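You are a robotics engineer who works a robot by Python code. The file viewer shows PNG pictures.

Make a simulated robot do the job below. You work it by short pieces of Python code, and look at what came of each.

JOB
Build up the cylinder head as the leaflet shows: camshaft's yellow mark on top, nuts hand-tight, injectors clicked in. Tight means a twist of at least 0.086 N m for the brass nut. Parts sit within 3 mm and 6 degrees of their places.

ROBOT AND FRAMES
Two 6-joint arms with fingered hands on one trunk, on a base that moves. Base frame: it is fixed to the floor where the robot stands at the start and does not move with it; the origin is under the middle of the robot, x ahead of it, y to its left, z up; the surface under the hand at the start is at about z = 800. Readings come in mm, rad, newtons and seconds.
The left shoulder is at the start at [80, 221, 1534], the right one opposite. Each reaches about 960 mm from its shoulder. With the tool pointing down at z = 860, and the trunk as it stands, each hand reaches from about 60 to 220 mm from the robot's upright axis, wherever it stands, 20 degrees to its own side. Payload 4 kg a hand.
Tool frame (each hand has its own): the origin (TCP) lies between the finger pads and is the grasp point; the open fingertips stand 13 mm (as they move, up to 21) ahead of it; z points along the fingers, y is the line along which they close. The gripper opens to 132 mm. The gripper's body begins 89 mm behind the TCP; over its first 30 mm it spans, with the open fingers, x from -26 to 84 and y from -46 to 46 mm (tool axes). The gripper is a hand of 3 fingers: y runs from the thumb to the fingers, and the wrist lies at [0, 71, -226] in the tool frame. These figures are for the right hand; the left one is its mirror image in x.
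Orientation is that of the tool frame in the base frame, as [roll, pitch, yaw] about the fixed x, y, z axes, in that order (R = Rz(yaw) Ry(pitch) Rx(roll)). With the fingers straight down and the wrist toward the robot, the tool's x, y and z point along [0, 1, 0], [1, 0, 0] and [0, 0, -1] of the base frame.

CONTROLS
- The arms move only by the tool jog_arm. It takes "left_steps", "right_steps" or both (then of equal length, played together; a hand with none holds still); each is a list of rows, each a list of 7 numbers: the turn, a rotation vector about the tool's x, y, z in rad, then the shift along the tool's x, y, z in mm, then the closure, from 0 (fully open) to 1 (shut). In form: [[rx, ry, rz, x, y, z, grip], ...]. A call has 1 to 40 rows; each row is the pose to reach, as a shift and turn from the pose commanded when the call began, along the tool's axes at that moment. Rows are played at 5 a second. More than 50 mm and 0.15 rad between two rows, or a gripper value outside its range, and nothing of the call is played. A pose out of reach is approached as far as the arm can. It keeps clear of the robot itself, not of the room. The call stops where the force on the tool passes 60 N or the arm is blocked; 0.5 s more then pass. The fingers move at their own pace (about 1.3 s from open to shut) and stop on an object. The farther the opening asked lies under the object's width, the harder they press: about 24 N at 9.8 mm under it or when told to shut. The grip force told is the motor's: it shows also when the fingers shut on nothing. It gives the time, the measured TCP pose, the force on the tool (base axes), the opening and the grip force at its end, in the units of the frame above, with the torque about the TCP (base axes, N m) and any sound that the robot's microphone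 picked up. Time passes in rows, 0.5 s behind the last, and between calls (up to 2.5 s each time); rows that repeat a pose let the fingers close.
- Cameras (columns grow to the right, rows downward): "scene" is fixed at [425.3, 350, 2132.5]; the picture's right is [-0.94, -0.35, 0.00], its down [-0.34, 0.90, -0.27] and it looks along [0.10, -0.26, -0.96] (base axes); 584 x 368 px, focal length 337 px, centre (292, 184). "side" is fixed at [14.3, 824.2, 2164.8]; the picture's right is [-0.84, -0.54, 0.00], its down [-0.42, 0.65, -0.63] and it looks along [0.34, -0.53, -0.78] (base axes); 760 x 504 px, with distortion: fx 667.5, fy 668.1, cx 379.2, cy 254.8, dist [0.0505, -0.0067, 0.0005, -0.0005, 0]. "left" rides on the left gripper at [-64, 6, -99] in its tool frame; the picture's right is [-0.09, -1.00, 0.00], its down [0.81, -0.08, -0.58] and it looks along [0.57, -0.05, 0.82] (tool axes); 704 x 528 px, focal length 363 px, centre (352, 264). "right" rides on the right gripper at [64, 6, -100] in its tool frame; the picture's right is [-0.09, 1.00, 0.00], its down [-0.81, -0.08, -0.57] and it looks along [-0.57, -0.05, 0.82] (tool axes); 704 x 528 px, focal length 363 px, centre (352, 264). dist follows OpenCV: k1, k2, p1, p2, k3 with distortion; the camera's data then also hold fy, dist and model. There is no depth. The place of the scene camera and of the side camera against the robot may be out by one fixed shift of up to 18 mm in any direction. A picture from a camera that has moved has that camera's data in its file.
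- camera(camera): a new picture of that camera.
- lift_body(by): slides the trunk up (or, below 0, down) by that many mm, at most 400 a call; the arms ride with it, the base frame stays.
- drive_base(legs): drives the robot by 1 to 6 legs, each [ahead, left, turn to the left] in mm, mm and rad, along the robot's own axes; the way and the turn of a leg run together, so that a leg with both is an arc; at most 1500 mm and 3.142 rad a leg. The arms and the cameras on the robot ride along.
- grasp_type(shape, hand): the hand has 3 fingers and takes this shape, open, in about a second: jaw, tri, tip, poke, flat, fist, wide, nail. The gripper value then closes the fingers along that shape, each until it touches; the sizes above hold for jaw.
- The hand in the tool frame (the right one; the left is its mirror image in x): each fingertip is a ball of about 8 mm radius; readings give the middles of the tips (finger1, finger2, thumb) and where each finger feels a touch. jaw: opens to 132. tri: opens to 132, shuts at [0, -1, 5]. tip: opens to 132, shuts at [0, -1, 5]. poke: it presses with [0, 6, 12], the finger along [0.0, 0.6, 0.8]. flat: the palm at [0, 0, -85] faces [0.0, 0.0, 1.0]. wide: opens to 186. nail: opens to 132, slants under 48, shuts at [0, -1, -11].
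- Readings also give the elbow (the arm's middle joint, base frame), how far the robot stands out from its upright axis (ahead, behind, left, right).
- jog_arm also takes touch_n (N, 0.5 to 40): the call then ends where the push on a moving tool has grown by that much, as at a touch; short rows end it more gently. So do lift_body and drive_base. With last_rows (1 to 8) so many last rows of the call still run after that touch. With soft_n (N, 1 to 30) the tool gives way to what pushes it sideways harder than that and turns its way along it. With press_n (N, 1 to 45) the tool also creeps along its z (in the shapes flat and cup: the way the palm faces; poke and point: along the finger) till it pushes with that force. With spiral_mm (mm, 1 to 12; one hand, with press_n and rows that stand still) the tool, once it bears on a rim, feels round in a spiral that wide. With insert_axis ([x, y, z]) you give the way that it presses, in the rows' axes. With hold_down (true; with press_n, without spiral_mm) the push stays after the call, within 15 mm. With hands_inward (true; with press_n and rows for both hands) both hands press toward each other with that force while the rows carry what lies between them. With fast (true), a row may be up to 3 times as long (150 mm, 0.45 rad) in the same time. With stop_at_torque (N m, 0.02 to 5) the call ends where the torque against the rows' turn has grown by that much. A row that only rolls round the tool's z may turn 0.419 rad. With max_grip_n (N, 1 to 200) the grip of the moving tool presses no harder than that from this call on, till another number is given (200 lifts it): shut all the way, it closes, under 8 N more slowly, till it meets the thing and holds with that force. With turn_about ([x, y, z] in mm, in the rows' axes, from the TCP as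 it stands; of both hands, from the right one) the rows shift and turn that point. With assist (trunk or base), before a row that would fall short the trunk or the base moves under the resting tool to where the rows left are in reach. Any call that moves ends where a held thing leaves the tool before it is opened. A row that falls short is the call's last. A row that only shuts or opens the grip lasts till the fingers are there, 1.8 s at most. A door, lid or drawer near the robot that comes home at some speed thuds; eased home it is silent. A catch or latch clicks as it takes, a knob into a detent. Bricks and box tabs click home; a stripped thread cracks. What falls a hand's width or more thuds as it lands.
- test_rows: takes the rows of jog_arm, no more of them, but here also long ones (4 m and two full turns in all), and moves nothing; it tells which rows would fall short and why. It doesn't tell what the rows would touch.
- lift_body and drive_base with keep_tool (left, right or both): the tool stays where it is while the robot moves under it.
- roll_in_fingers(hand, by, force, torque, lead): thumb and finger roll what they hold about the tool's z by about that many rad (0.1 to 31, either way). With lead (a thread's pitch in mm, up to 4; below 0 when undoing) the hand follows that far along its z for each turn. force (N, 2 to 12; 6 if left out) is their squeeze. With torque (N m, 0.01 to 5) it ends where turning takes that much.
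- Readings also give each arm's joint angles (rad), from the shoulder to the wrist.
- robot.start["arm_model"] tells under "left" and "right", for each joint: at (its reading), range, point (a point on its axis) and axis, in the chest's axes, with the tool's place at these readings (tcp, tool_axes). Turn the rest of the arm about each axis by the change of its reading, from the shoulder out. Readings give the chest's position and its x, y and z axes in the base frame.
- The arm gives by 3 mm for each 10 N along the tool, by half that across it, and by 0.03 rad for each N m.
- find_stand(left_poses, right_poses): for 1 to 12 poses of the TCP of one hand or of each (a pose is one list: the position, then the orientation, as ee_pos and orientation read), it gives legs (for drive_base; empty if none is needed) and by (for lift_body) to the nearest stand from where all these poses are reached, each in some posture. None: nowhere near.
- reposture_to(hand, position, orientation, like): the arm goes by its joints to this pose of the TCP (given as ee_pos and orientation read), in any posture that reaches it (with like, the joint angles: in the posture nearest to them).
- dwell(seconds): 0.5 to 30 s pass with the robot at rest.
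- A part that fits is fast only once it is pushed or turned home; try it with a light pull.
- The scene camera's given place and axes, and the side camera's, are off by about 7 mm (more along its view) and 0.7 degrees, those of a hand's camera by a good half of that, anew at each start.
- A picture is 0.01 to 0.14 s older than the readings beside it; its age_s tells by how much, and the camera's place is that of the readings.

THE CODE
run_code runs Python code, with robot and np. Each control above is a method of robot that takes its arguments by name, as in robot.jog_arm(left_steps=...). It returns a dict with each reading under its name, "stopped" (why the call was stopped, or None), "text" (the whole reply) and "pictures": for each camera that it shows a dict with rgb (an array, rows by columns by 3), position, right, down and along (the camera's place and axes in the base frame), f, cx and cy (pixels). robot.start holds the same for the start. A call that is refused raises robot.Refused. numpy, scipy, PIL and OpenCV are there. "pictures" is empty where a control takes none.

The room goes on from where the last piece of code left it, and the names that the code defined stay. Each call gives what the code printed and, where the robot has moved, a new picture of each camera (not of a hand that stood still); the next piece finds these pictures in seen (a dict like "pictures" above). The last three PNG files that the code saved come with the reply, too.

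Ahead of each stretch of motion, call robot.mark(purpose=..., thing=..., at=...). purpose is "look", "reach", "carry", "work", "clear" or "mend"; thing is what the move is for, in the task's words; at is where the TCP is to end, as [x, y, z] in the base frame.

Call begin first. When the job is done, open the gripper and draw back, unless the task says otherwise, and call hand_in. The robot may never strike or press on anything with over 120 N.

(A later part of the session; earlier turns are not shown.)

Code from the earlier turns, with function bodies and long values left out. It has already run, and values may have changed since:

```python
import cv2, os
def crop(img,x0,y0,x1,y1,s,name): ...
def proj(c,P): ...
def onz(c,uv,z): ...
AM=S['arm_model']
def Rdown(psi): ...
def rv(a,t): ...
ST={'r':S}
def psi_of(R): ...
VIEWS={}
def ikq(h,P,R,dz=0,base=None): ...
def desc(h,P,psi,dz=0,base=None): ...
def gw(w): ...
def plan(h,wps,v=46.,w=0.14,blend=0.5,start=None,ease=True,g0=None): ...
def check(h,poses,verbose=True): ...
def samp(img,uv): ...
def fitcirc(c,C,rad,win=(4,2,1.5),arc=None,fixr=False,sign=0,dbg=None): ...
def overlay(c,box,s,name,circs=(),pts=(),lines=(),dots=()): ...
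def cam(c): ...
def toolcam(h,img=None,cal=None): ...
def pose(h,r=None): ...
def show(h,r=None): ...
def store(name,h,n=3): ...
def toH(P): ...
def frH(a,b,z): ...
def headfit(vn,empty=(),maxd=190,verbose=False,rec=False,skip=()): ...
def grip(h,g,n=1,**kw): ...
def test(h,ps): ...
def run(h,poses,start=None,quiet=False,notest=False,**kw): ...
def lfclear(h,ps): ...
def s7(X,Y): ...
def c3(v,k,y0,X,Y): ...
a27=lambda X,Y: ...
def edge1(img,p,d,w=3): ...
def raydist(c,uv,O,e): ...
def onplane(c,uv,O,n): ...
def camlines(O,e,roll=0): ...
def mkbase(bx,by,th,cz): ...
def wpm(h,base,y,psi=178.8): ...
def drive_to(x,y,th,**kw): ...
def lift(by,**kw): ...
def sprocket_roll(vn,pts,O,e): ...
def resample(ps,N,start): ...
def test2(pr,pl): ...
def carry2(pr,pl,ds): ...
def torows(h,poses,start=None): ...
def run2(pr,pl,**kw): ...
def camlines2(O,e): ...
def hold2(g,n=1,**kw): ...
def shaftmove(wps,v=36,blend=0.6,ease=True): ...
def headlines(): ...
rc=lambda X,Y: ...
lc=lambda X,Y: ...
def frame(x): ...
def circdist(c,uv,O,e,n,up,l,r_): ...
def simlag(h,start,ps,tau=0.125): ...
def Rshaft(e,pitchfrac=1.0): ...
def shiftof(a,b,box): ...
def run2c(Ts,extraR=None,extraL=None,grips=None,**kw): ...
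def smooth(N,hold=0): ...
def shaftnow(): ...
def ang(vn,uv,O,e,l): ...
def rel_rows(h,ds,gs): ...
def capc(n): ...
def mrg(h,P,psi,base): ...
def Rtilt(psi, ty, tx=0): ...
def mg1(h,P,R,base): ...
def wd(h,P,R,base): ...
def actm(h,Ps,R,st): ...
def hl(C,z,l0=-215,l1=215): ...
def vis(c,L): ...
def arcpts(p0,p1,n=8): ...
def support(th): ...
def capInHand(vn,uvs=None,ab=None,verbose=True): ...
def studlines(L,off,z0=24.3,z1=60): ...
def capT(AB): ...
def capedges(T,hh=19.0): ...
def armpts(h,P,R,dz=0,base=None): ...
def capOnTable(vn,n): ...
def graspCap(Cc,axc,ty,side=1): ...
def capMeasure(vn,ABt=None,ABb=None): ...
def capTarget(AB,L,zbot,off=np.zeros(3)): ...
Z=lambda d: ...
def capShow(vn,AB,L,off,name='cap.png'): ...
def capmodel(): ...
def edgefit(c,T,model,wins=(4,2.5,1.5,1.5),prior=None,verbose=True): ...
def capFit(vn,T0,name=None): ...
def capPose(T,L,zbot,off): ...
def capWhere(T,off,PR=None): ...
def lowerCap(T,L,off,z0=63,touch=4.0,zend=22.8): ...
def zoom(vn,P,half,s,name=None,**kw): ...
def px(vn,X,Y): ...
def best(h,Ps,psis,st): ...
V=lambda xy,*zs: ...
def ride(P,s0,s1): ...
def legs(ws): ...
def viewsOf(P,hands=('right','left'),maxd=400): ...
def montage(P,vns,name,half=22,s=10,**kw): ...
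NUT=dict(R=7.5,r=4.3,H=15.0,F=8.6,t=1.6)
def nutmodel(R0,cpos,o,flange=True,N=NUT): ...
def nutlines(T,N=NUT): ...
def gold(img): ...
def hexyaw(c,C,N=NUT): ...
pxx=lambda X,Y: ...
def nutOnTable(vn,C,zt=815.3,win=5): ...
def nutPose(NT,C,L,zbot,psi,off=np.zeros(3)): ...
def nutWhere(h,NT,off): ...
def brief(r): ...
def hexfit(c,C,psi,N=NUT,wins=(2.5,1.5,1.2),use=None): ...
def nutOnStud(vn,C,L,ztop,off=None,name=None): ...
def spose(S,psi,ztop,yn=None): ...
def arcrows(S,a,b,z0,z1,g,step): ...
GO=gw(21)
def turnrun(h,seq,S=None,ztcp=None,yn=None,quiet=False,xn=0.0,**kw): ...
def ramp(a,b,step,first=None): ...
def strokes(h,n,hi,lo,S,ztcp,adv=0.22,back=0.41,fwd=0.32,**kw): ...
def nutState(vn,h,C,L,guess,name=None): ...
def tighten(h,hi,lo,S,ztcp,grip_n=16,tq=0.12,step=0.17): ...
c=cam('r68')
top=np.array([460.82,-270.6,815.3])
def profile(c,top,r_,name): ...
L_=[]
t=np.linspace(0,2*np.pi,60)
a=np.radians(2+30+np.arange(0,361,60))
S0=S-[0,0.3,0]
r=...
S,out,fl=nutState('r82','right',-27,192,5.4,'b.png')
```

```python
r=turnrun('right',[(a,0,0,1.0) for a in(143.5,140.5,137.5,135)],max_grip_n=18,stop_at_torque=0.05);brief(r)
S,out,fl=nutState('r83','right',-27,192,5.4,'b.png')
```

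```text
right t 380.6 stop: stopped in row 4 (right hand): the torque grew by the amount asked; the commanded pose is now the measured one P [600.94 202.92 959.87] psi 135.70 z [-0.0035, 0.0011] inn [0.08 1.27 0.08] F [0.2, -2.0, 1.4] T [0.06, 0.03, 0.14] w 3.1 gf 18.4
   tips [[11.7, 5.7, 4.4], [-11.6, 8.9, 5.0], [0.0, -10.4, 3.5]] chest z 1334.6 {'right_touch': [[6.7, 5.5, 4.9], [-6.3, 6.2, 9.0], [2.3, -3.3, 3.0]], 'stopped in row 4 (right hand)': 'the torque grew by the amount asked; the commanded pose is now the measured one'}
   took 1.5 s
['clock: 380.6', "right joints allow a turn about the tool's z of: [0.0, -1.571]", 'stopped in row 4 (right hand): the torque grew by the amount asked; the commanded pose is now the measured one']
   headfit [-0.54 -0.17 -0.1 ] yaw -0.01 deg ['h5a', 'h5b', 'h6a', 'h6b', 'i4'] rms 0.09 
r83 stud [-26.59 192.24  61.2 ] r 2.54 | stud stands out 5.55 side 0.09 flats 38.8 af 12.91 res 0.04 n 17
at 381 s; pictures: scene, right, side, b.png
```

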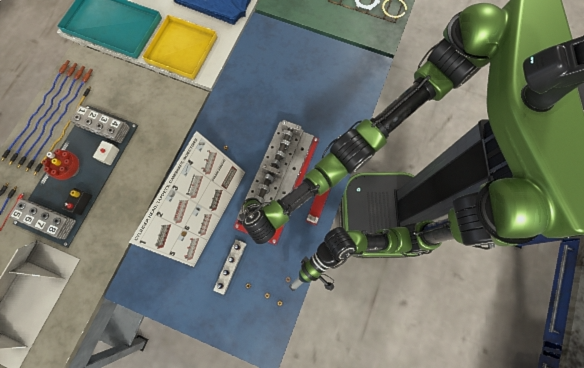

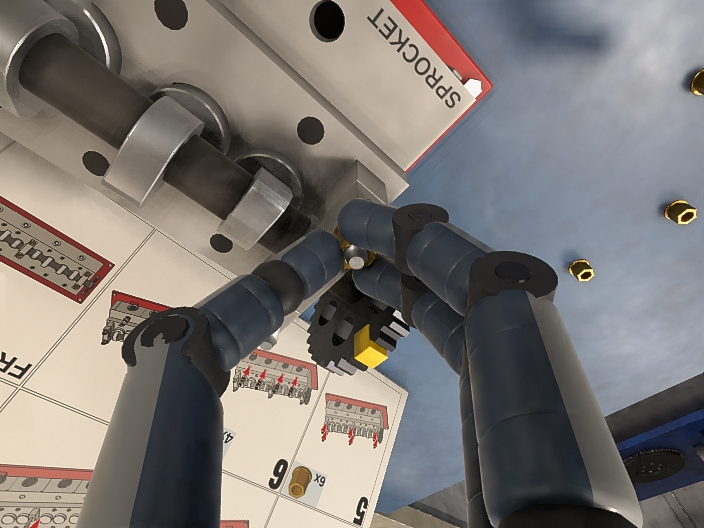

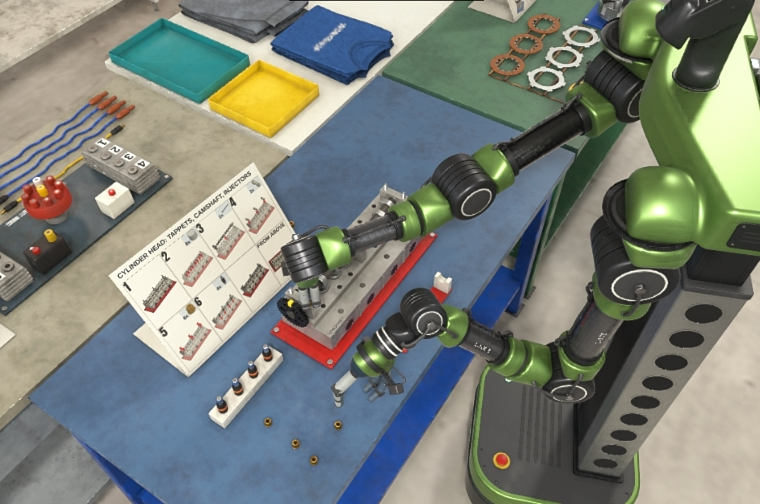

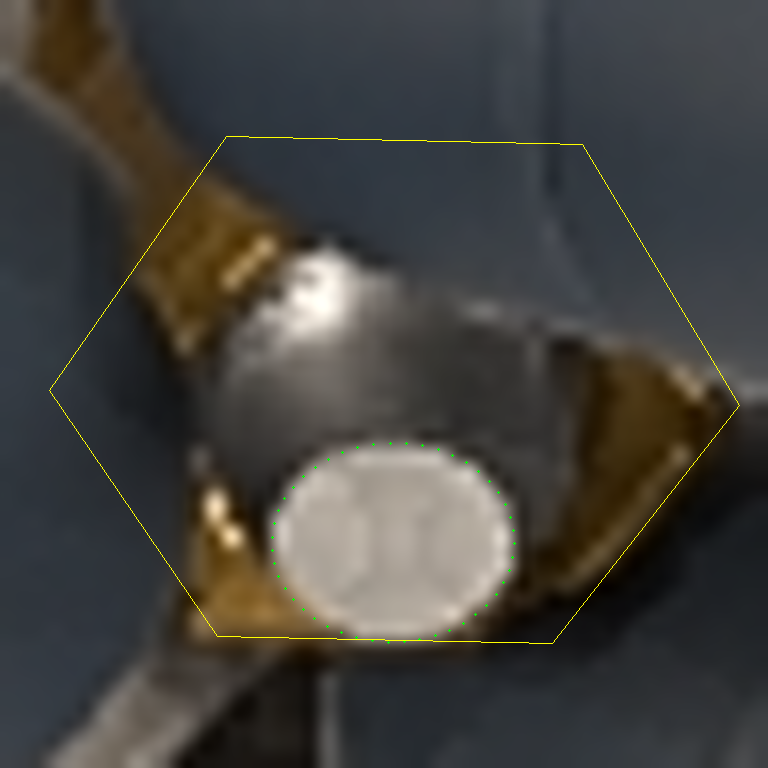

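```python
st=tuple(ST['r']['robot x, y, heading'])
def psirange(h,C,L,cz,m0=0.08,zs=(57,64)):
    b=mkbase(*st,cz);sh=b[0]+b[1]@np.array(AM[h]['point'][1]);P=frH(C,L,60);az=np.degrees(np.arctan2(P[1]-sh[1],P[0]-sh[0]))
    rel=np.arange(-180,181,4);ok=[]
    for a in rel:
        good=True
        for z in zs:
            s=ikq(h,frH(C,L,z),Rdown(az+a),0,b)
            if s is None or s[1]<m0 or s[0][3]<0.35: good=False;break
        ok.append(good)
    segs=[];i=0
    while i<len(rel):
        if ok[i]:
            j=i
            while j+1<len(rel) and ok[j+1]: j+=1
            segs.append('%d..%d(%d)'%(az+rel[i],az+rel[j],rel[j]-rel[i]));i=j
        i+=1
    return ' '.join(segs)
for h,C,L in(('right',27,-192),('right',-27,-192),('right',27,0),('right',-27,0),('left',27,-192),('left',-27,-192),('left',27,0),('left',-27,0),('left',27,192)):
    print(h,C,L)
    for cz in(1260,1340,1420,1500,1580): print('    ',cz,psirange(h,C,L,cz))
```

```text
right 27 -192
     1260 -138..-122(16) 165..181(16)
     1340 -142..-94(48) 137..185(48)
     1420 -142..-78(64) 121..185(64)
     1500 -146..-62(84) 105..189(84)
     1580 -146..-38(108) 81..189(108)
right -27 -192
     1260 
     1340 -140..-100(40) 147..187(40)
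     1420 -140..-80(60) 127..187(60)
     1500 -144..-64(80) 111..191(80)
     1580 -144..-44(100) 91..191(100)
right 27 0
     1260 -125..-77(48) 154..202(48)
     1340 -125..-61(64) 138..202(64)
     1420 -129..-45(84) 122..206(84)
     1500 -129..-21(108) 98..206(108)
     1580 -129..-37(92) 114..206(92)
right -27 0
     1260 -117..-85(32) 170..202(32)
     1340 -121..-65(56) 150..206(56)
     1420 -121..-49(72) 134..210(76)
     1500 -125..-29(96) 114..210(96)
     1580 -125..10(136) 74..210(136)
left 27 -192
     1260 -185..-117(68) 74..142(68)
     1340 -185..-101(84) 58..142(84)
     1420 -189..-93(96) 50..146(96)
     1500 -189..-121(68) 78..146(68)
     1580 -193..-161(32) 122..150(28)
left -27 -192
     1260 -187..-135(52) 88..140(52)
     1340 -187..-119(68) 72..140(68)
     1420 -191..-103(88) 56..144(88)
     1500 -191..-79(112) 32..144(112)
     1580 -195..-119(76) 72..144(72)
left 27 0
     1260 -168..-112(56) 103..159(56)
     1340 -168..-96(72) 87..159(72)
     1420 -172..-80(92) 71..163(92)
     1500 -172..-72(100) 63..163(100)
     1580 -176..-108(68) 99..167(68)
left -27 0
     1260 -164..-124(40) 115..155(40)
     1340 -168..-108(60) 99..159(60)
     1420 -172..-92(80) 83..163(80)
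     1500 -172..-72(100) 63..163(100)
     1580 -172..-64(108) 55..163(108)
left 27 192
     1260 -150..-90(60) 117..177(60)
     1340 -150..-74(76) 101..177(76)
     1420 -154..-50(104) 77..181(104)
     1500 -154..-70(84) 97..181(84)
     1580 -158..-106(52) 133..185(52)
at 381 s; pictures: none, as the robot has not moved
```

```python
NUT.update(H=12.8)
for vn in('r48','r49','r50'):
    c=cam(vn);f=fitcirc(c,np.array([861.5,-47.5,815.0]),4.2,win=(4,2,1.5),sign=1);print(vn,f,hexyaw(c,f[0]))
NL=np.array([860.3,-48.0,815.0])
for dz in(-110,-90,-75,-60):
    print(dz,[desc('right',np.r_[NL[:2],z]-2.7*Rdown(168)[:,1]*[1,1,0],168,dz) for z in(816,835,880)],desc('right',np.array([850,-60,875.-dz]),166,0))
P,R=pose('right')
HL=np.array([856,-52,955.])
ps=plan('right',[(P+[0,0,30],R,gw(24)),(np.array([660,130,1005.]),Rdown(150),gw(26)),(np.array([790,-45,990.]),Rdown(163),gw(26)),(HL,Rdown(167),gw(26))],v=44,g0=GO);check('right',ps);print(test('right',ps))
for p,r_,g in ps: print(np.round(toH(p)),round(psi_of(r_),1),round(lfclear('right',[(p,r_,g)])),np.round(toH(ikq('right',p,r_)[3])))
print(lfclear('right',[(np.r_[NL[:2],z],Rdown(168),gw(26)) for z in(816,850,880,920)]))
```

```text
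r48 (array([860.67, -47.89, 815.  ]), np.float64(4.012126033787037), 0.1341017586139741, 67) 52.0
r49 (array([860.83, -47.89, 815.  ]), np.float64(4.177428617363961), 0.14147958785199666, 72) 50.0
r50 (array([859.98, -47.69, 815.  ]), np.float64(4.101048271768544), 0.1166149369053572, 66) 48.0
-110 ['0.60j3 e1055', '0.63j6 e1054', '0.57j6 e1060'] 0.58j6 e1147
-90 ['0.52j3 e1078', '0.60j3 e1075', '0.59j6 e1077'] 0.60j6 e1143
-75 ['0.44j3 e1100', '0.54j3 e1092', '0.61j6 e1090'] 0.61j6 e1140
-60 ['0.31j3 e1129', '0.47j3 e1113', '0.63j6 e1104'] 0.63j6 e1138
11 rows; min margin 0.20 j5 at row 1; elbow min 1105; max joint step 0.23
True
[-21. 186.  76.] 136.7 197 [-244.  -65.  307.]
[ -1. 162.  92.] 141.3 186 [-239.  -84.  275.]
[ 25. 131.  99.] 147.3 164 [-230. -105.  249.]
[ 51.  99. 100.] 151.4 140 [-220. -126.  231.]
[77. 66. 97.] 154.0 114 [-210. -145.  219.]
[102.  33.  94.] 156.5 89 [-200. -164.  210.]
[128.  -0.  91.] 159.0 67 [-190. -183.  204.]
[154. -33.  88.] 161.5 58 [-179. -200.  202.]
[184. -53.  78.] 163.9 57 [-164. -211.  210.]
[220. -58.  60.] 166.1 29 [-143. -213.  235.]
[235. -59.  52.] 167.0 20 [-133. -212.  251.]
6.956438293548409
at 381 s; pictures: scene, side
```

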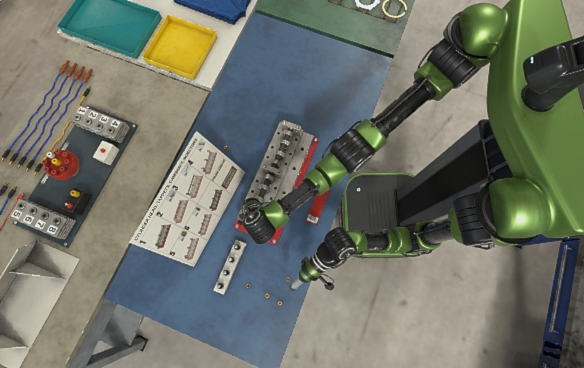

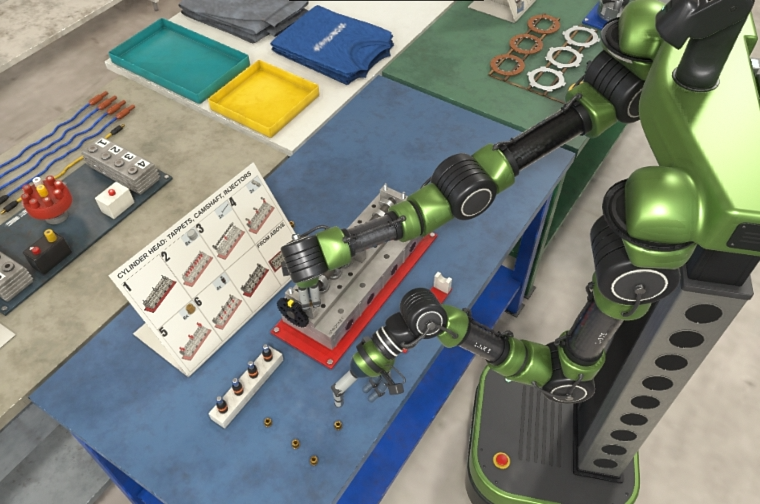

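```python
HL=np.array([858,-60,945.])
ps=plan('right',[(P+[0,0,30],R,gw(24)),(np.array([660,130,1005.]),Rdown(153),gw(26)),(np.array([790,-55,988.]),Rdown(173),gw(26)),(HL,Rdown(180),gw(26))],v=44,g0=GO);check('right',ps)
print(lfclear('right',ps),lfclear('right',[(HL-[0,0,d],Rdown(180),gw(26)) for d in(25,50,75)]),lfclear('right',[(np.r_[NL[:2]+[2.7,0],z],Rdown(180),gw(26)) for z in(816,830,850)]))
robot.mark(purpose='clear',thing='brass nut',at=[float(x) for x in np.round(P+[0,0,30])])
r=grip('right',GO,1)
store('r84','right');nutOnStud('r84',-27,192,56,headfit('r84',maxd=260),'a.png')
robot.mark(purpose='reach',thing='brass nut',at=[863,-48,816])
r=run('right',ps)
lift(-75);show('right');store('r85','right')
c=cam('r85');f=fitcirc(c,NL,4.2,win=(6,2.5,1.5),sign=1);print(f,hexyaw(c,f[0]))
overlay(c,(0,0,704,528),1.5,'b.png',lines=[vis(c,np.linspace([745,22,805],[899,6,1063],30))]);None
```

```text
11 rows; min margin 0.21 j5 at row 1; elbow min 1093; max joint step 0.25
23.516851830649472 18.650349862775855 11.689711509123235
right t 382.2 stop: None P [600.87 202.94 959.87] psi 135.68 z [-0.0033, 0.0009] inn [-0.51  0.09 -0.01] F [-0.5, -1.8, 0.4] T [0.04, -0.03, 0.04] w 21.8 gf 0.1
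   tips [[12.4, 19.0, 5.0], [-12.6, 17.0, 5.5], [0.1, -20.0, 4.7]] chest z 1334.6 {'left_mean force': [-0.14, 0.14, -0.04], 'right_mean force': [-0.51, -2.35, 0.71], 'right_touch': [None, [-18.2, 23.1, 3.8], None]}
   headfit [-0.27 -0.14 -0.16] yaw 0.08 deg ['h5a', 'h5b', 'h6a', 'h6b', 'i4'] rms 0.11 
r84 stud [-26.43 192.26  61.2 ] r 2.52 | stud stands out 5.37 side 0.01 flats 35.9 af 12.99 res 0.05 n 36
right t 385.9 stop: None P [857.9  -59.76 944.72] psi 179.93 z [-0.001, -0.0003] inn [-0.14  0.35 -0.41] F [0.3, 0.5, 0.3] T [-0.02, -0.04, 0.02] w 25.7 gf 0.2
   tips [[11.6, 21.2, 4.7], [-12.7, 20.5, 4.6], [-0.2, -21.9, 3.9]] chest z 1335.3 {}
lift None [41.9, -175.2, 1259.9] [-513.0, 327.0] 387.2
right t 387.2 stop: None P [857.14 -59.32 870.19] psi 179.94 z [-0.0009, 0.0004] inn [-0.3   1.33  0.87] F [-0.4, 1.0, 0.2] T [-0.01, 0.02, 0.01] w 25.7 gf 0.1
   tips [[11.6, 21.2, 4.7], [-12.7, 20.5, 4.6], [-0.2, -21.9, 3.9]] chest z 1259.9 {}
(array([861.58, -47.7 , 815.  ]), np.float64(4.200412749219208), 0.1293191564364099, 72) 48.0
at 387 s; pictures: scene, right, left, side, a.png, b.png
```

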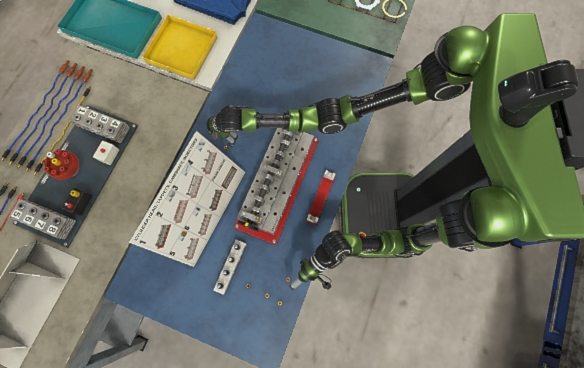

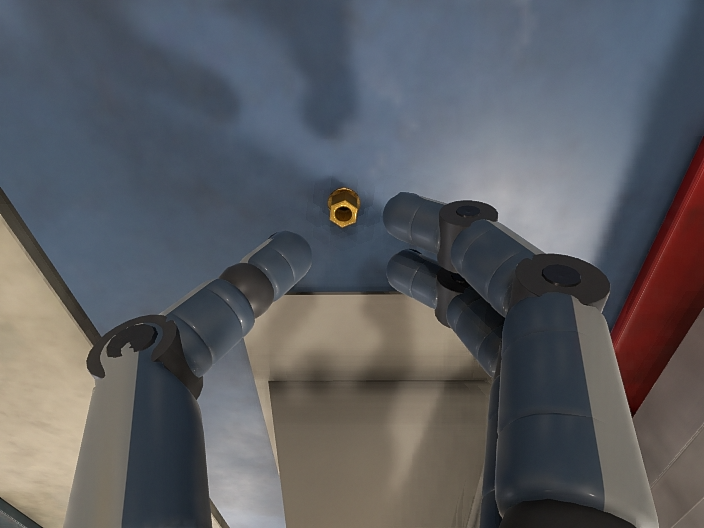

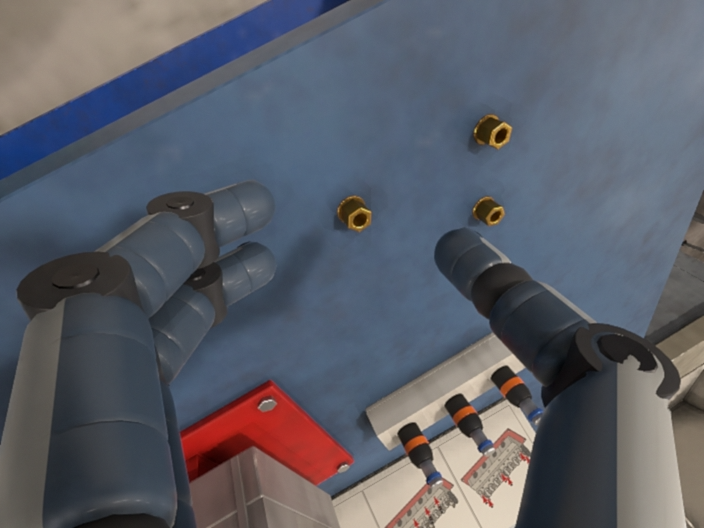

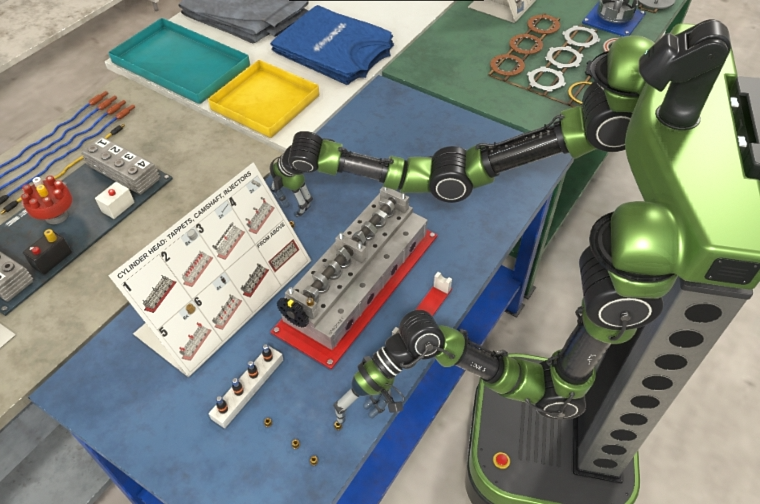

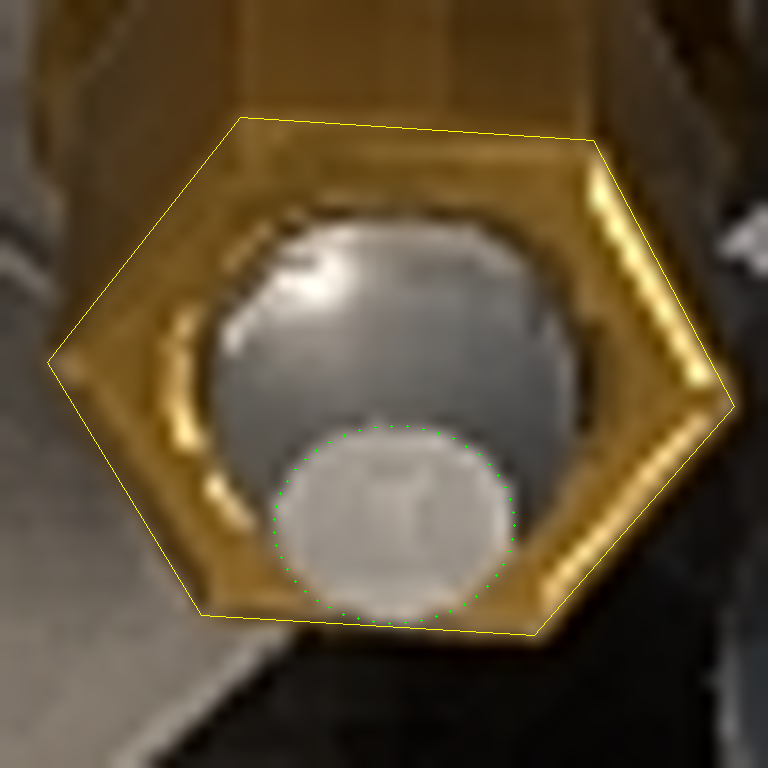

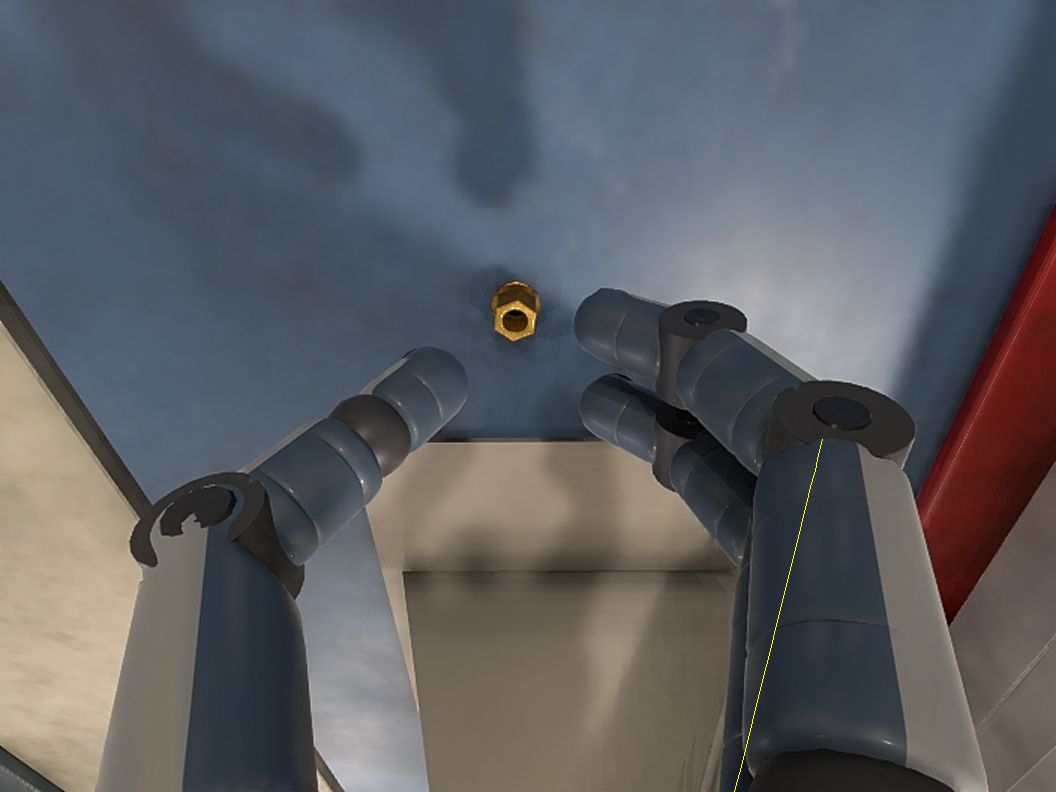

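```python
def markC(vn,off=None,name=None):
    c=cam(vn);off=headfit(vn,maxd=260) if off is None else off
    img=c['rgb'].astype(int);u,v=proj(c,frH(0,223.7,65)+off)[0]
    m=(img[...,0]>110)&(img[...,1]>0.74*img[...,0])&(img[...,2]<0.45*img[...,1]);yy,xx=np.mgrid[:528,:704];m&=np.hypot(xx-u,yy-v)<34
    n,lab,stt,cen=cv2.connectedComponentsWithStats(m.astype(np.uint8));k=1+stt[1:,4].argmax();pts_=np.c_[xx[lab==k],yy[lab==k]]+.5
    # corners of a box, turned about the shaft's axis, matched to the outline
    def hull(a,w=4.2,l=4.8,z0=34,z1=43):
        B=np.array([[x,y,z] for x in(-w,w) for y in(-l,l) for z in(z0,z1)]);B=B@rv([0,1,0],a).T
        return cv2.convexHull(proj(c,np.array([frH(b[0],223.7+b[1],24.3+b[2]) for b in B])+off).astype(np.float32))[:,0]
    best=[]
    for a in np.radians(np.arange(-10,10.1,.25)):
        H_=hull(a);M_=cv2.moments(H_);cc=np.array([M_['m10'],M_['m01']])/M_['m00'];best.append((np.linalg.norm(cc-pts_.mean(0)),np.degrees(a)))
    print(vn,'mark turned by %.2f deg (miss %.1f px, area %d)'%(min(best)[1],min(best)[0],len(pts_)))
for vn in('r54','r73','r77','r80','r83','r84'): markC(vn)
store('l17','left')
```

```text
headfit [-0.32  0.06 -0.89] yaw 0.02 deg ['h6a', 'h6b', 'i4'] rms 0.05 
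r54 mark turned by -0.75 deg (miss 13.3 px, area 676)
   headfit [-0.05 -0.95 -0.18] yaw -0.03 deg ['h5a', 'h6a', 'h6b', 'i4'] rms 0.08 
r73 mark turned by 0.25 deg (miss 0.2 px, area 533)
   headfit [-0.22  0.31 -0.36] yaw 0.02 deg ['h5a', 'h6a', 'h6b', 'i4'] rms 0.08 
r77 mark turned by 0.00 deg (miss 1.2 px, area 672)
   headfit [-0.53 -0.18 -0.3 ] yaw -0.01 deg ['h5a', 'h6a', 'h6b', 'i4'] rms 0.06 
r80 mark turned by 0.25 deg (miss 2.6 px, area 739)
   headfit [-0.54 -0.17 -0.1 ] yaw -0.01 deg ['h5a', 'h5b', 'h6a', 'h6b', 'i4'] rms 0.09 
r83 mark turned by 1.25 deg (miss 2.4 px, area 762)
   headfit [-0.27 -0.14 -0.16] yaw 0.08 deg ['h5a', 'h5b', 'h6a', 'h6b', 'i4'] rms 0.11 
r84 mark turned by 1.50 deg (miss 2.4 px, area 773)
at 387 s; pictures: none, as the robot has not moved
```

```python
def nutInHand(vn,h,guess,z=None,win=(7,3,1.5),verbose=True):
    c=toolcam(h,VIEWS[vn]['rgb']);G=np.array(guess,float)
    if z is not None: G[2]=z
    f=fitcirc(c,G,4.3,win=win,sign=1)
    if verbose: print(vn,'nut hole in tool',None if f is None else (np.round(f[0],2),np.round(f[1:],2).tolist()))
    return None if f is None else f[0]
Rg=Rdown(177);G=np.r_[f[0][:2],816.5]-2.7*Rg[:,1]
ps=plan('right',[(G+[0,-1,22],Rg,gw(24)),(G,Rg,gw(23))],v=16);check('right',ps);print(lfclear('right',ps))
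r=run('right',ps);store('r86','right');n0=nutInHand('r86','right',[0,2.7,1.2])
if abs(n0[0])<1.3 and abs(n0[1]-2.9)<1.5:
    r=grip('right',1.0,1,max_grip_n=6);store('r87','right');n1=nutInHand('r87','right',n0)
    crop(VIEWS['r87']['rgb'],250,160,470,330,6,'nR.png')
```

```text
5 rows; min margin 0.38 j6 at row 0; elbow min 1063; max joint step 0.08
10.694942396830903
right t 389.3 stop: None P [864.53 -47.73 816.53] psi 176.99 z [-0.0012, -0.0006] inn [0.8  0.34 0.1 ] F [0.0, 0.3, -0.5] T [-0.01, -0.01, 0.0] w 23.8 gf 0.1
   tips [[12.4, 20.0, 4.8], [-11.6, 18.4, 4.7], [-0.4, -21.2, 3.8]] chest z 1260.1 {}
r86 nut hole in tool (array([-0.01,  3.28,  1.2 ]), [4.25, 0.14, 72.0])
right t 390.8 stop: None P [864.61 -47.75 816.5 ] psi 176.99 z [-0.0016, -0.0008] inn [ 0.54 -0.12 -0.24] F [-0.5, -0.3, 0.5] T [0.01, 0.03, 0.02] w 4.7 gf 6.1
   tips [[12.0, 9.2, 5.1], [-11.9, 6.0, 4.8], [-0.2, -12.2, 2.5]] chest z 1260.1 {'left_mean force': [0.04, 0.07, -0.18], 'right_mean force': [0.13, -0.13, 0.02], 'right_touch': [[5.9, 6.0, 6.0], [-6.2, 3.3, 6.8], [-0.1, -4.5, 4.2]]}
r87 nut hole in tool (array([0.54, 1.96, 1.2 ]), [4.67, 0.22, 68.0])
at 391 s; pictures: scene, right, side, nR.png
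```

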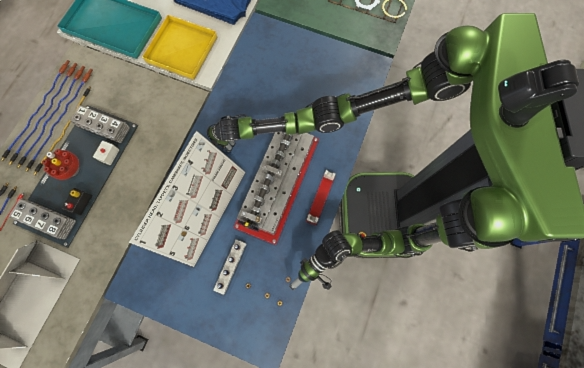

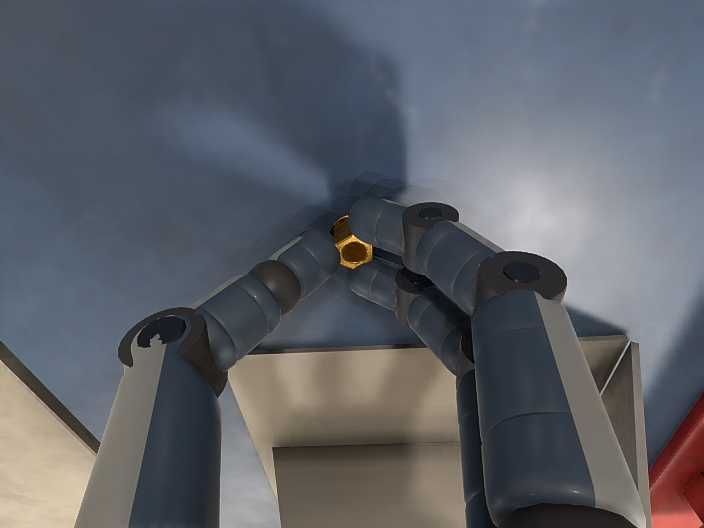

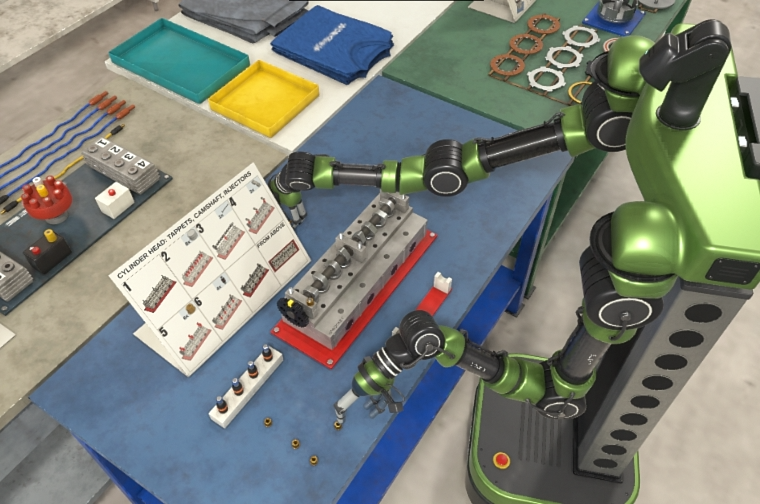

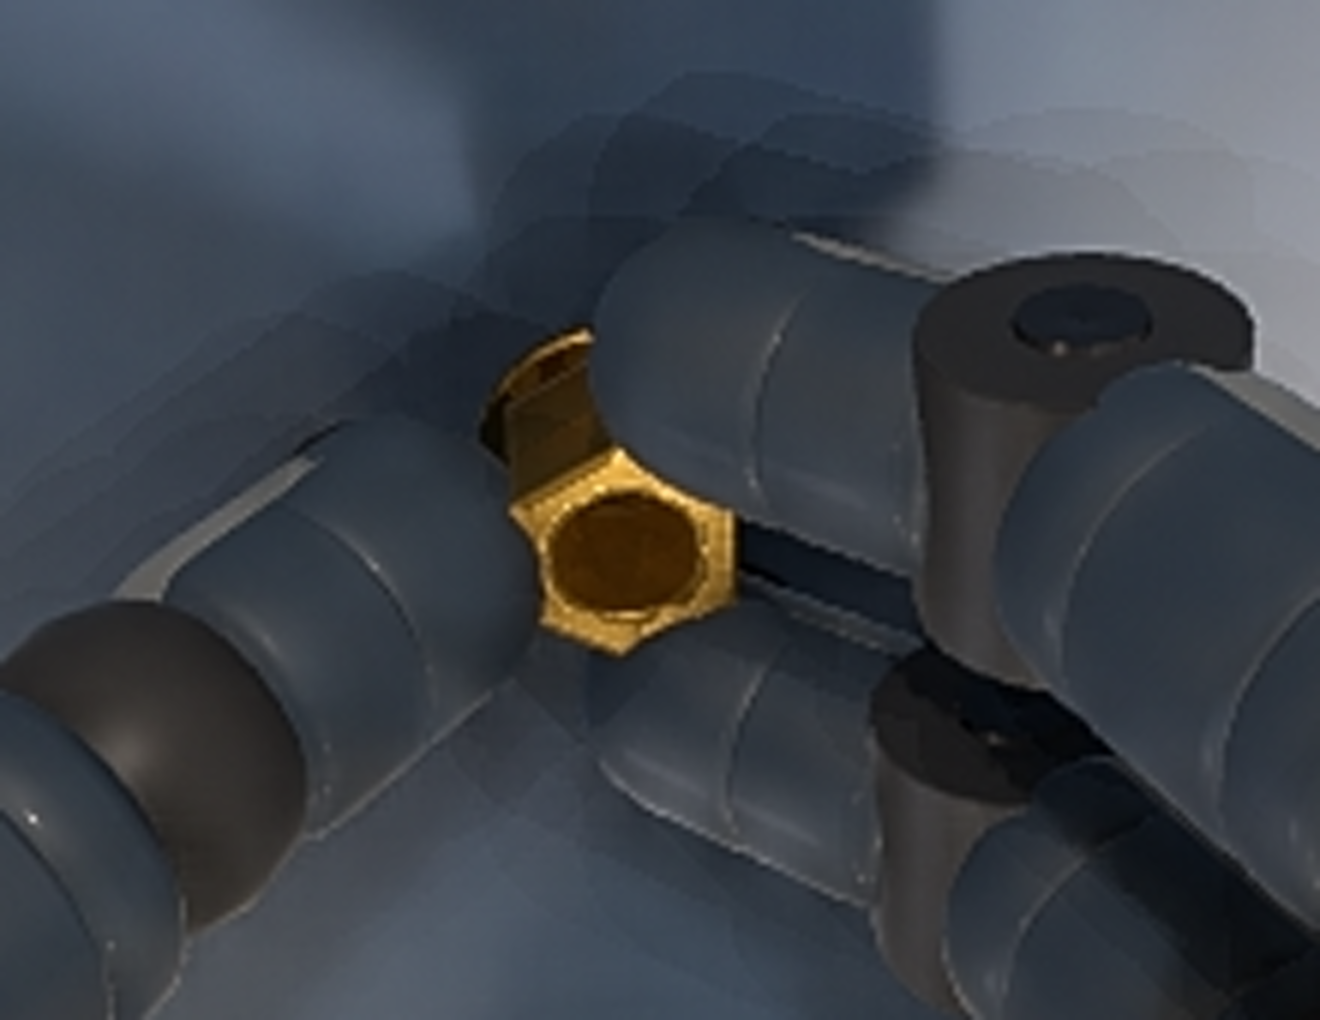

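```python
NH=12.7
def nutPose(NT,C,L,zbot,psi,off=np.zeros(3)):
    R=Rdown(psi);return frH(C,L,zbot+NH)+off-R@NT,R
def nutWhere(h,NT,off):
    P,R=pose(h);return np.round(toH(P+R@(NT+[0,0,NH])-off),2)
NT=np.array([0.35,1.9,1.4]);P,R=pose('right')
Pt,Rt=nutPose(NT,27,-192,73,180)
ps=plan('right',[(P+[0,-3,22],R,1.0),(np.array([800,-100,915.]),Rdown(178),1.0),(Pt+[38,8,6],Rt,1.0),(Pt,Rt,1.0)],v=44);check('right',ps);print(test('right',ps))
for p,r_,g in ps: print(np.round(toH(p)),round(psi_of(r_),1),round(lfclear('right',[(p,r_,g)])),desc('right',p,psi_of(r_)),np.round(toH(ikq('right',p,r_)[3])) if ikq('right',p,r_) else '')
print([desc('right',Pt,180,dz) for dz in(0,80,160,240,315)])
print([(psi,desc('right',frH(27,-192,z),psi,315)) for psi in(78,84,90,186,190) for z in(57,64)])
```

```text
9 rows; min margin 0.09 j5 at row 8; elbow min 946; max joint step 0.28
True
[238. -61. -65.] 177.1 19 0.46j6 e1066 [-136. -221.  164.]
[218. -78. -35.] 177.4 31 0.38j6 e1036 [-152. -233.  133.]
[195. -97.  -6.] 177.8 57 0.31j6 e1014 [-167. -244.  111.]
[ 169. -116.   19.] 178.2 91 0.26j6 e997 [-179. -253.   95.]
[ 139. -135.   41.] 178.7 128 0.21j6 e983 [-191. -262.   80.]
[ 110. -155.   62.] 179.2 163 0.16j6 e972 [-201. -269.   70.]
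[  79. -173.   82.] 179.7 196 0.12j6 e964 [-209. -276.   61.]
[  44. -188.   89.] 180.0 227 0.10j6 e952 [-225. -282.   49.]
[  29. -192.   87.] 180.0 238 0.09j5 e945 [-234. -285.   42.]
['0.09j5 e945', '0.15j6 e996', '0.21j6 e1060', '0.28j6 e1133', '0.34j6 e1206']
[(78, '0.08j5 e1248'), (78, '0.06j5 e1247'), (84, '0.12j5 e1244'), (84, '0.10j5 e1243'), (90, '0.17j5 e1240'), (90, '0.15j5 e1240'), (186, '0.23j6 e1205'), (186, '0.23j6 e1205'), (190, '0.14j6 e1205'), (190, '0.13j6 e1205')]
at 391 s; pictures: scene, side
```

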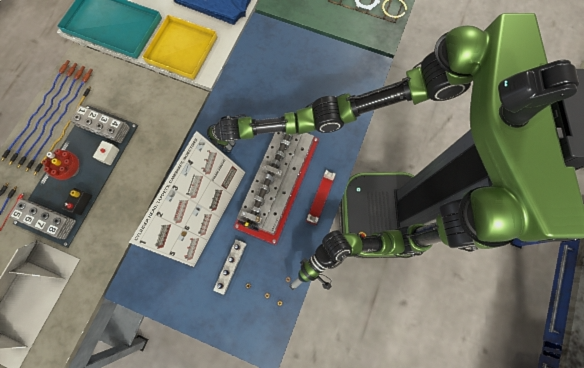

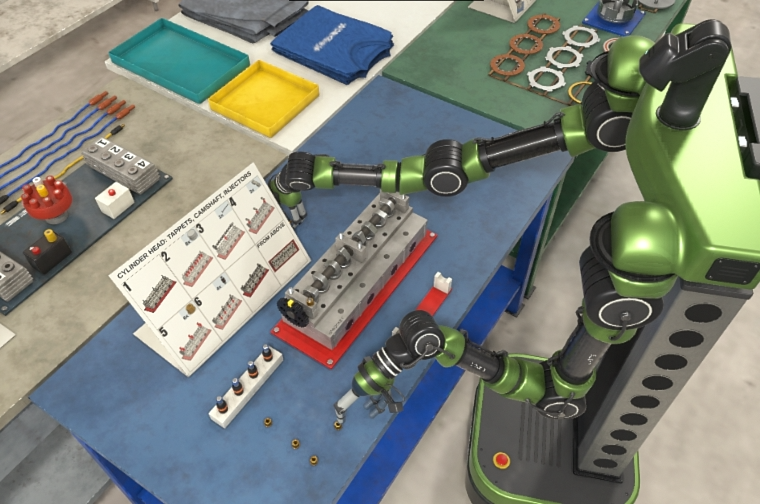

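```python
robot.mark(purpose='carry',thing='brass nut',at=[float(x) for x in np.round(Pt-[0,0,24])])
r=run('right',ps)
lift(315,keep_tool='right');show('right')
store('r88','right');off=headfit('r88',maxd=260);n2=nutInHand('r88','right',NT,win=(5,2.5,1.5));print(nutWhere('right',n2,off))
c=cam('r88');overlay(c,(250,130,470,310),6,'nR.png',lines=studlines(-192,off,43.3,61.2));None
```

```text
right t 392.5 stop: stopped in row 7 (right hand): the held thing left the tool; the commanded pose is now the measured one P [ 776.31 -113.45  931.58] psi 178.38 z [0.0076, 0.003] inn [-0.93 -1.24 -0.78] F [0.6, -0.2, -0.5] T [-0.03, 0.04, -0.02] w 0.1 gf 5.3
   tips [[12.0, 5.8, 4.4], [-11.1, 4.1, 6.0], [0.2, -7.6, 3.7]] chest z 1260.1 {'heard': 'thud', 'stopped in row 7 (right hand)': 'the held thing left the tool; the commanded pose is now the measured one'}
lift None [41.6, -176.7, 1574.4] [-828.0, 12.0] 399.2
right t 399.2 stop: None P [ 775.91 -113.66  931.38] psi 178.47 z [0.009, 0.004] inn [-0.21 -0.34 -0.39] F [0.0, 0.2, 0.6] T [-0.02, 0.0, -0.02] w 0.1 gf 6.2
   tips [[11.5, 2.6, 5.1], [-11.1, 3.0, 5.3], [0.3, -4.6, 2.8]] chest z 1574.4 {}
   headfit [0.14 0.39 0.18] yaw -0.01 deg ['h1a', 'h2a', 'h3a'] rms 0.50 
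r88 nut hole in tool (array([-0.79,  1.88,  1.4 ]), [4.42, 0.58, 42.0])
[ 154.32 -122.02   13.95]
at 402 s; pictures: scene, right, left, side, nR.png
```

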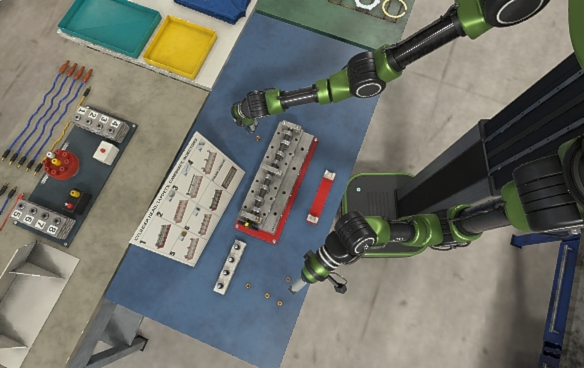

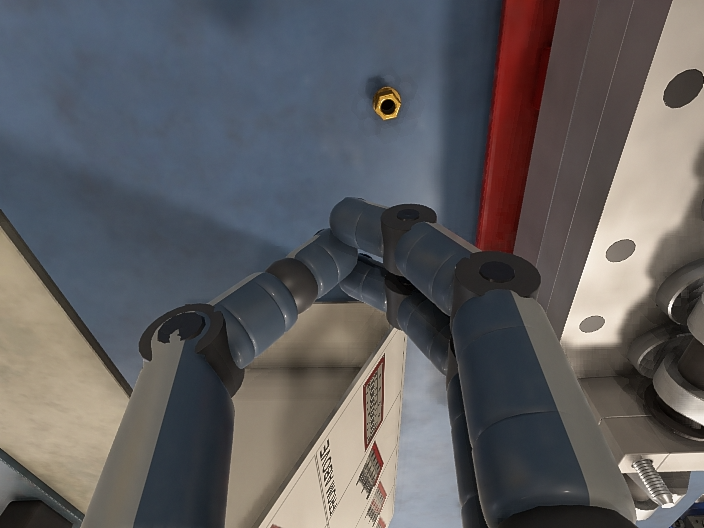

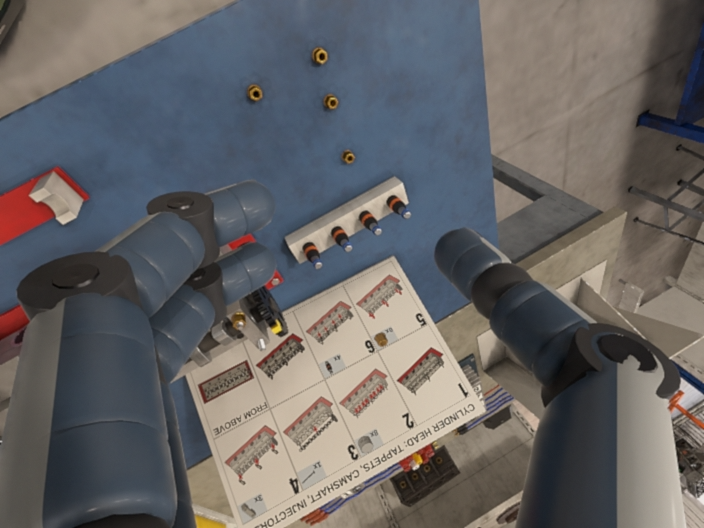

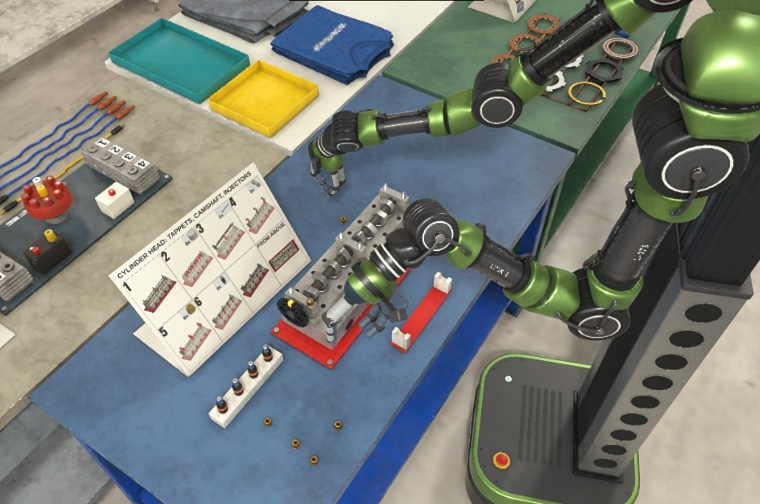

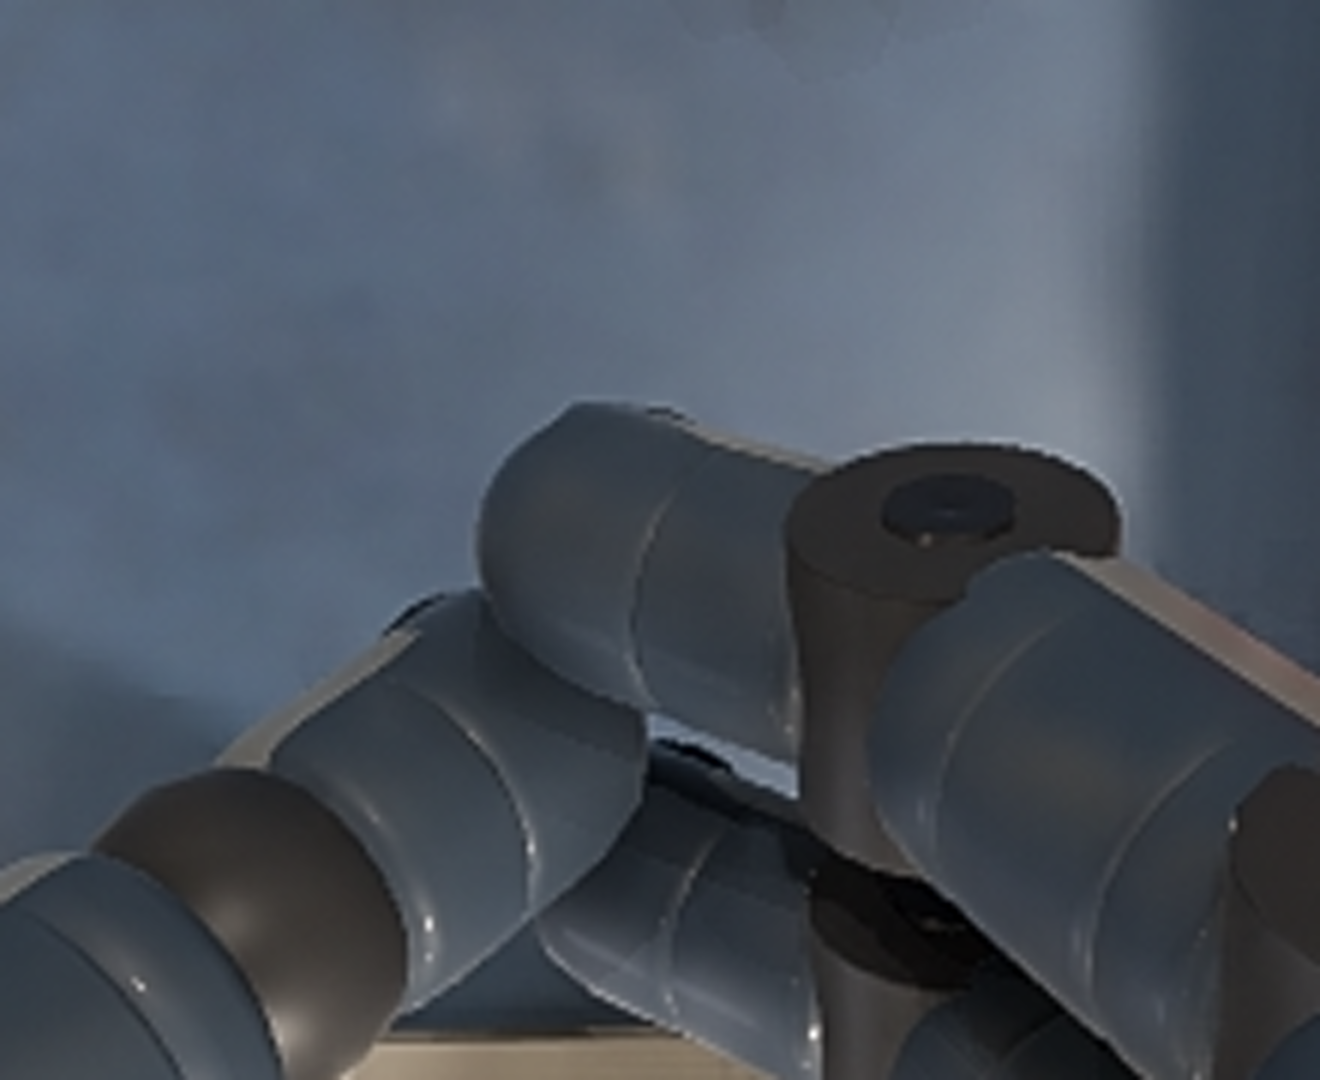

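```python
c=cam('r88');g0=onz(c,(388,106),815.2);f=fitcirc(c,g0,4.2,win=(4,2,1.5),sign=1);psn=hexyaw(c,f[0]);print(f,psn,toH(f[0]))
NL=f[0];zoom('r88',NL-[0,0,5],24,18,'a.png',lines=nutlines((Rdown(psn),NL)))
store('l18','left')
for dz in(-60,-75,-90):
    print(dz,[(psi,[desc('right',np.r_[NL[:2],z],psi,dz) for z in(815,)]) for psi in(psn+60,psn+120,psn+180)])
```

```text
(array([ 752.99, -134.99,  815.2 ]), np.float64(4.247456151288915), 0.11336915579911391, 72) 36.0 [ 133.72 -144.28  -87.93]
-60 [(np.float64(96.0), ['X']), (np.float64(156.0), ['X']), (np.float64(216.0), ['0.46j6 e1227'])]
-75 [(np.float64(96.0), ['X']), (np.float64(156.0), ['0.32j3 e1240']), (np.float64(216.0), ['0.39j6 e1199'])]
-90 [(np.float64(96.0), ['X']), (np.float64(156.0), ['0.53j3 e1202']), (np.float64(216.0), ['0.34j6 e1176'])]
at 404 s; pictures: a.png
```

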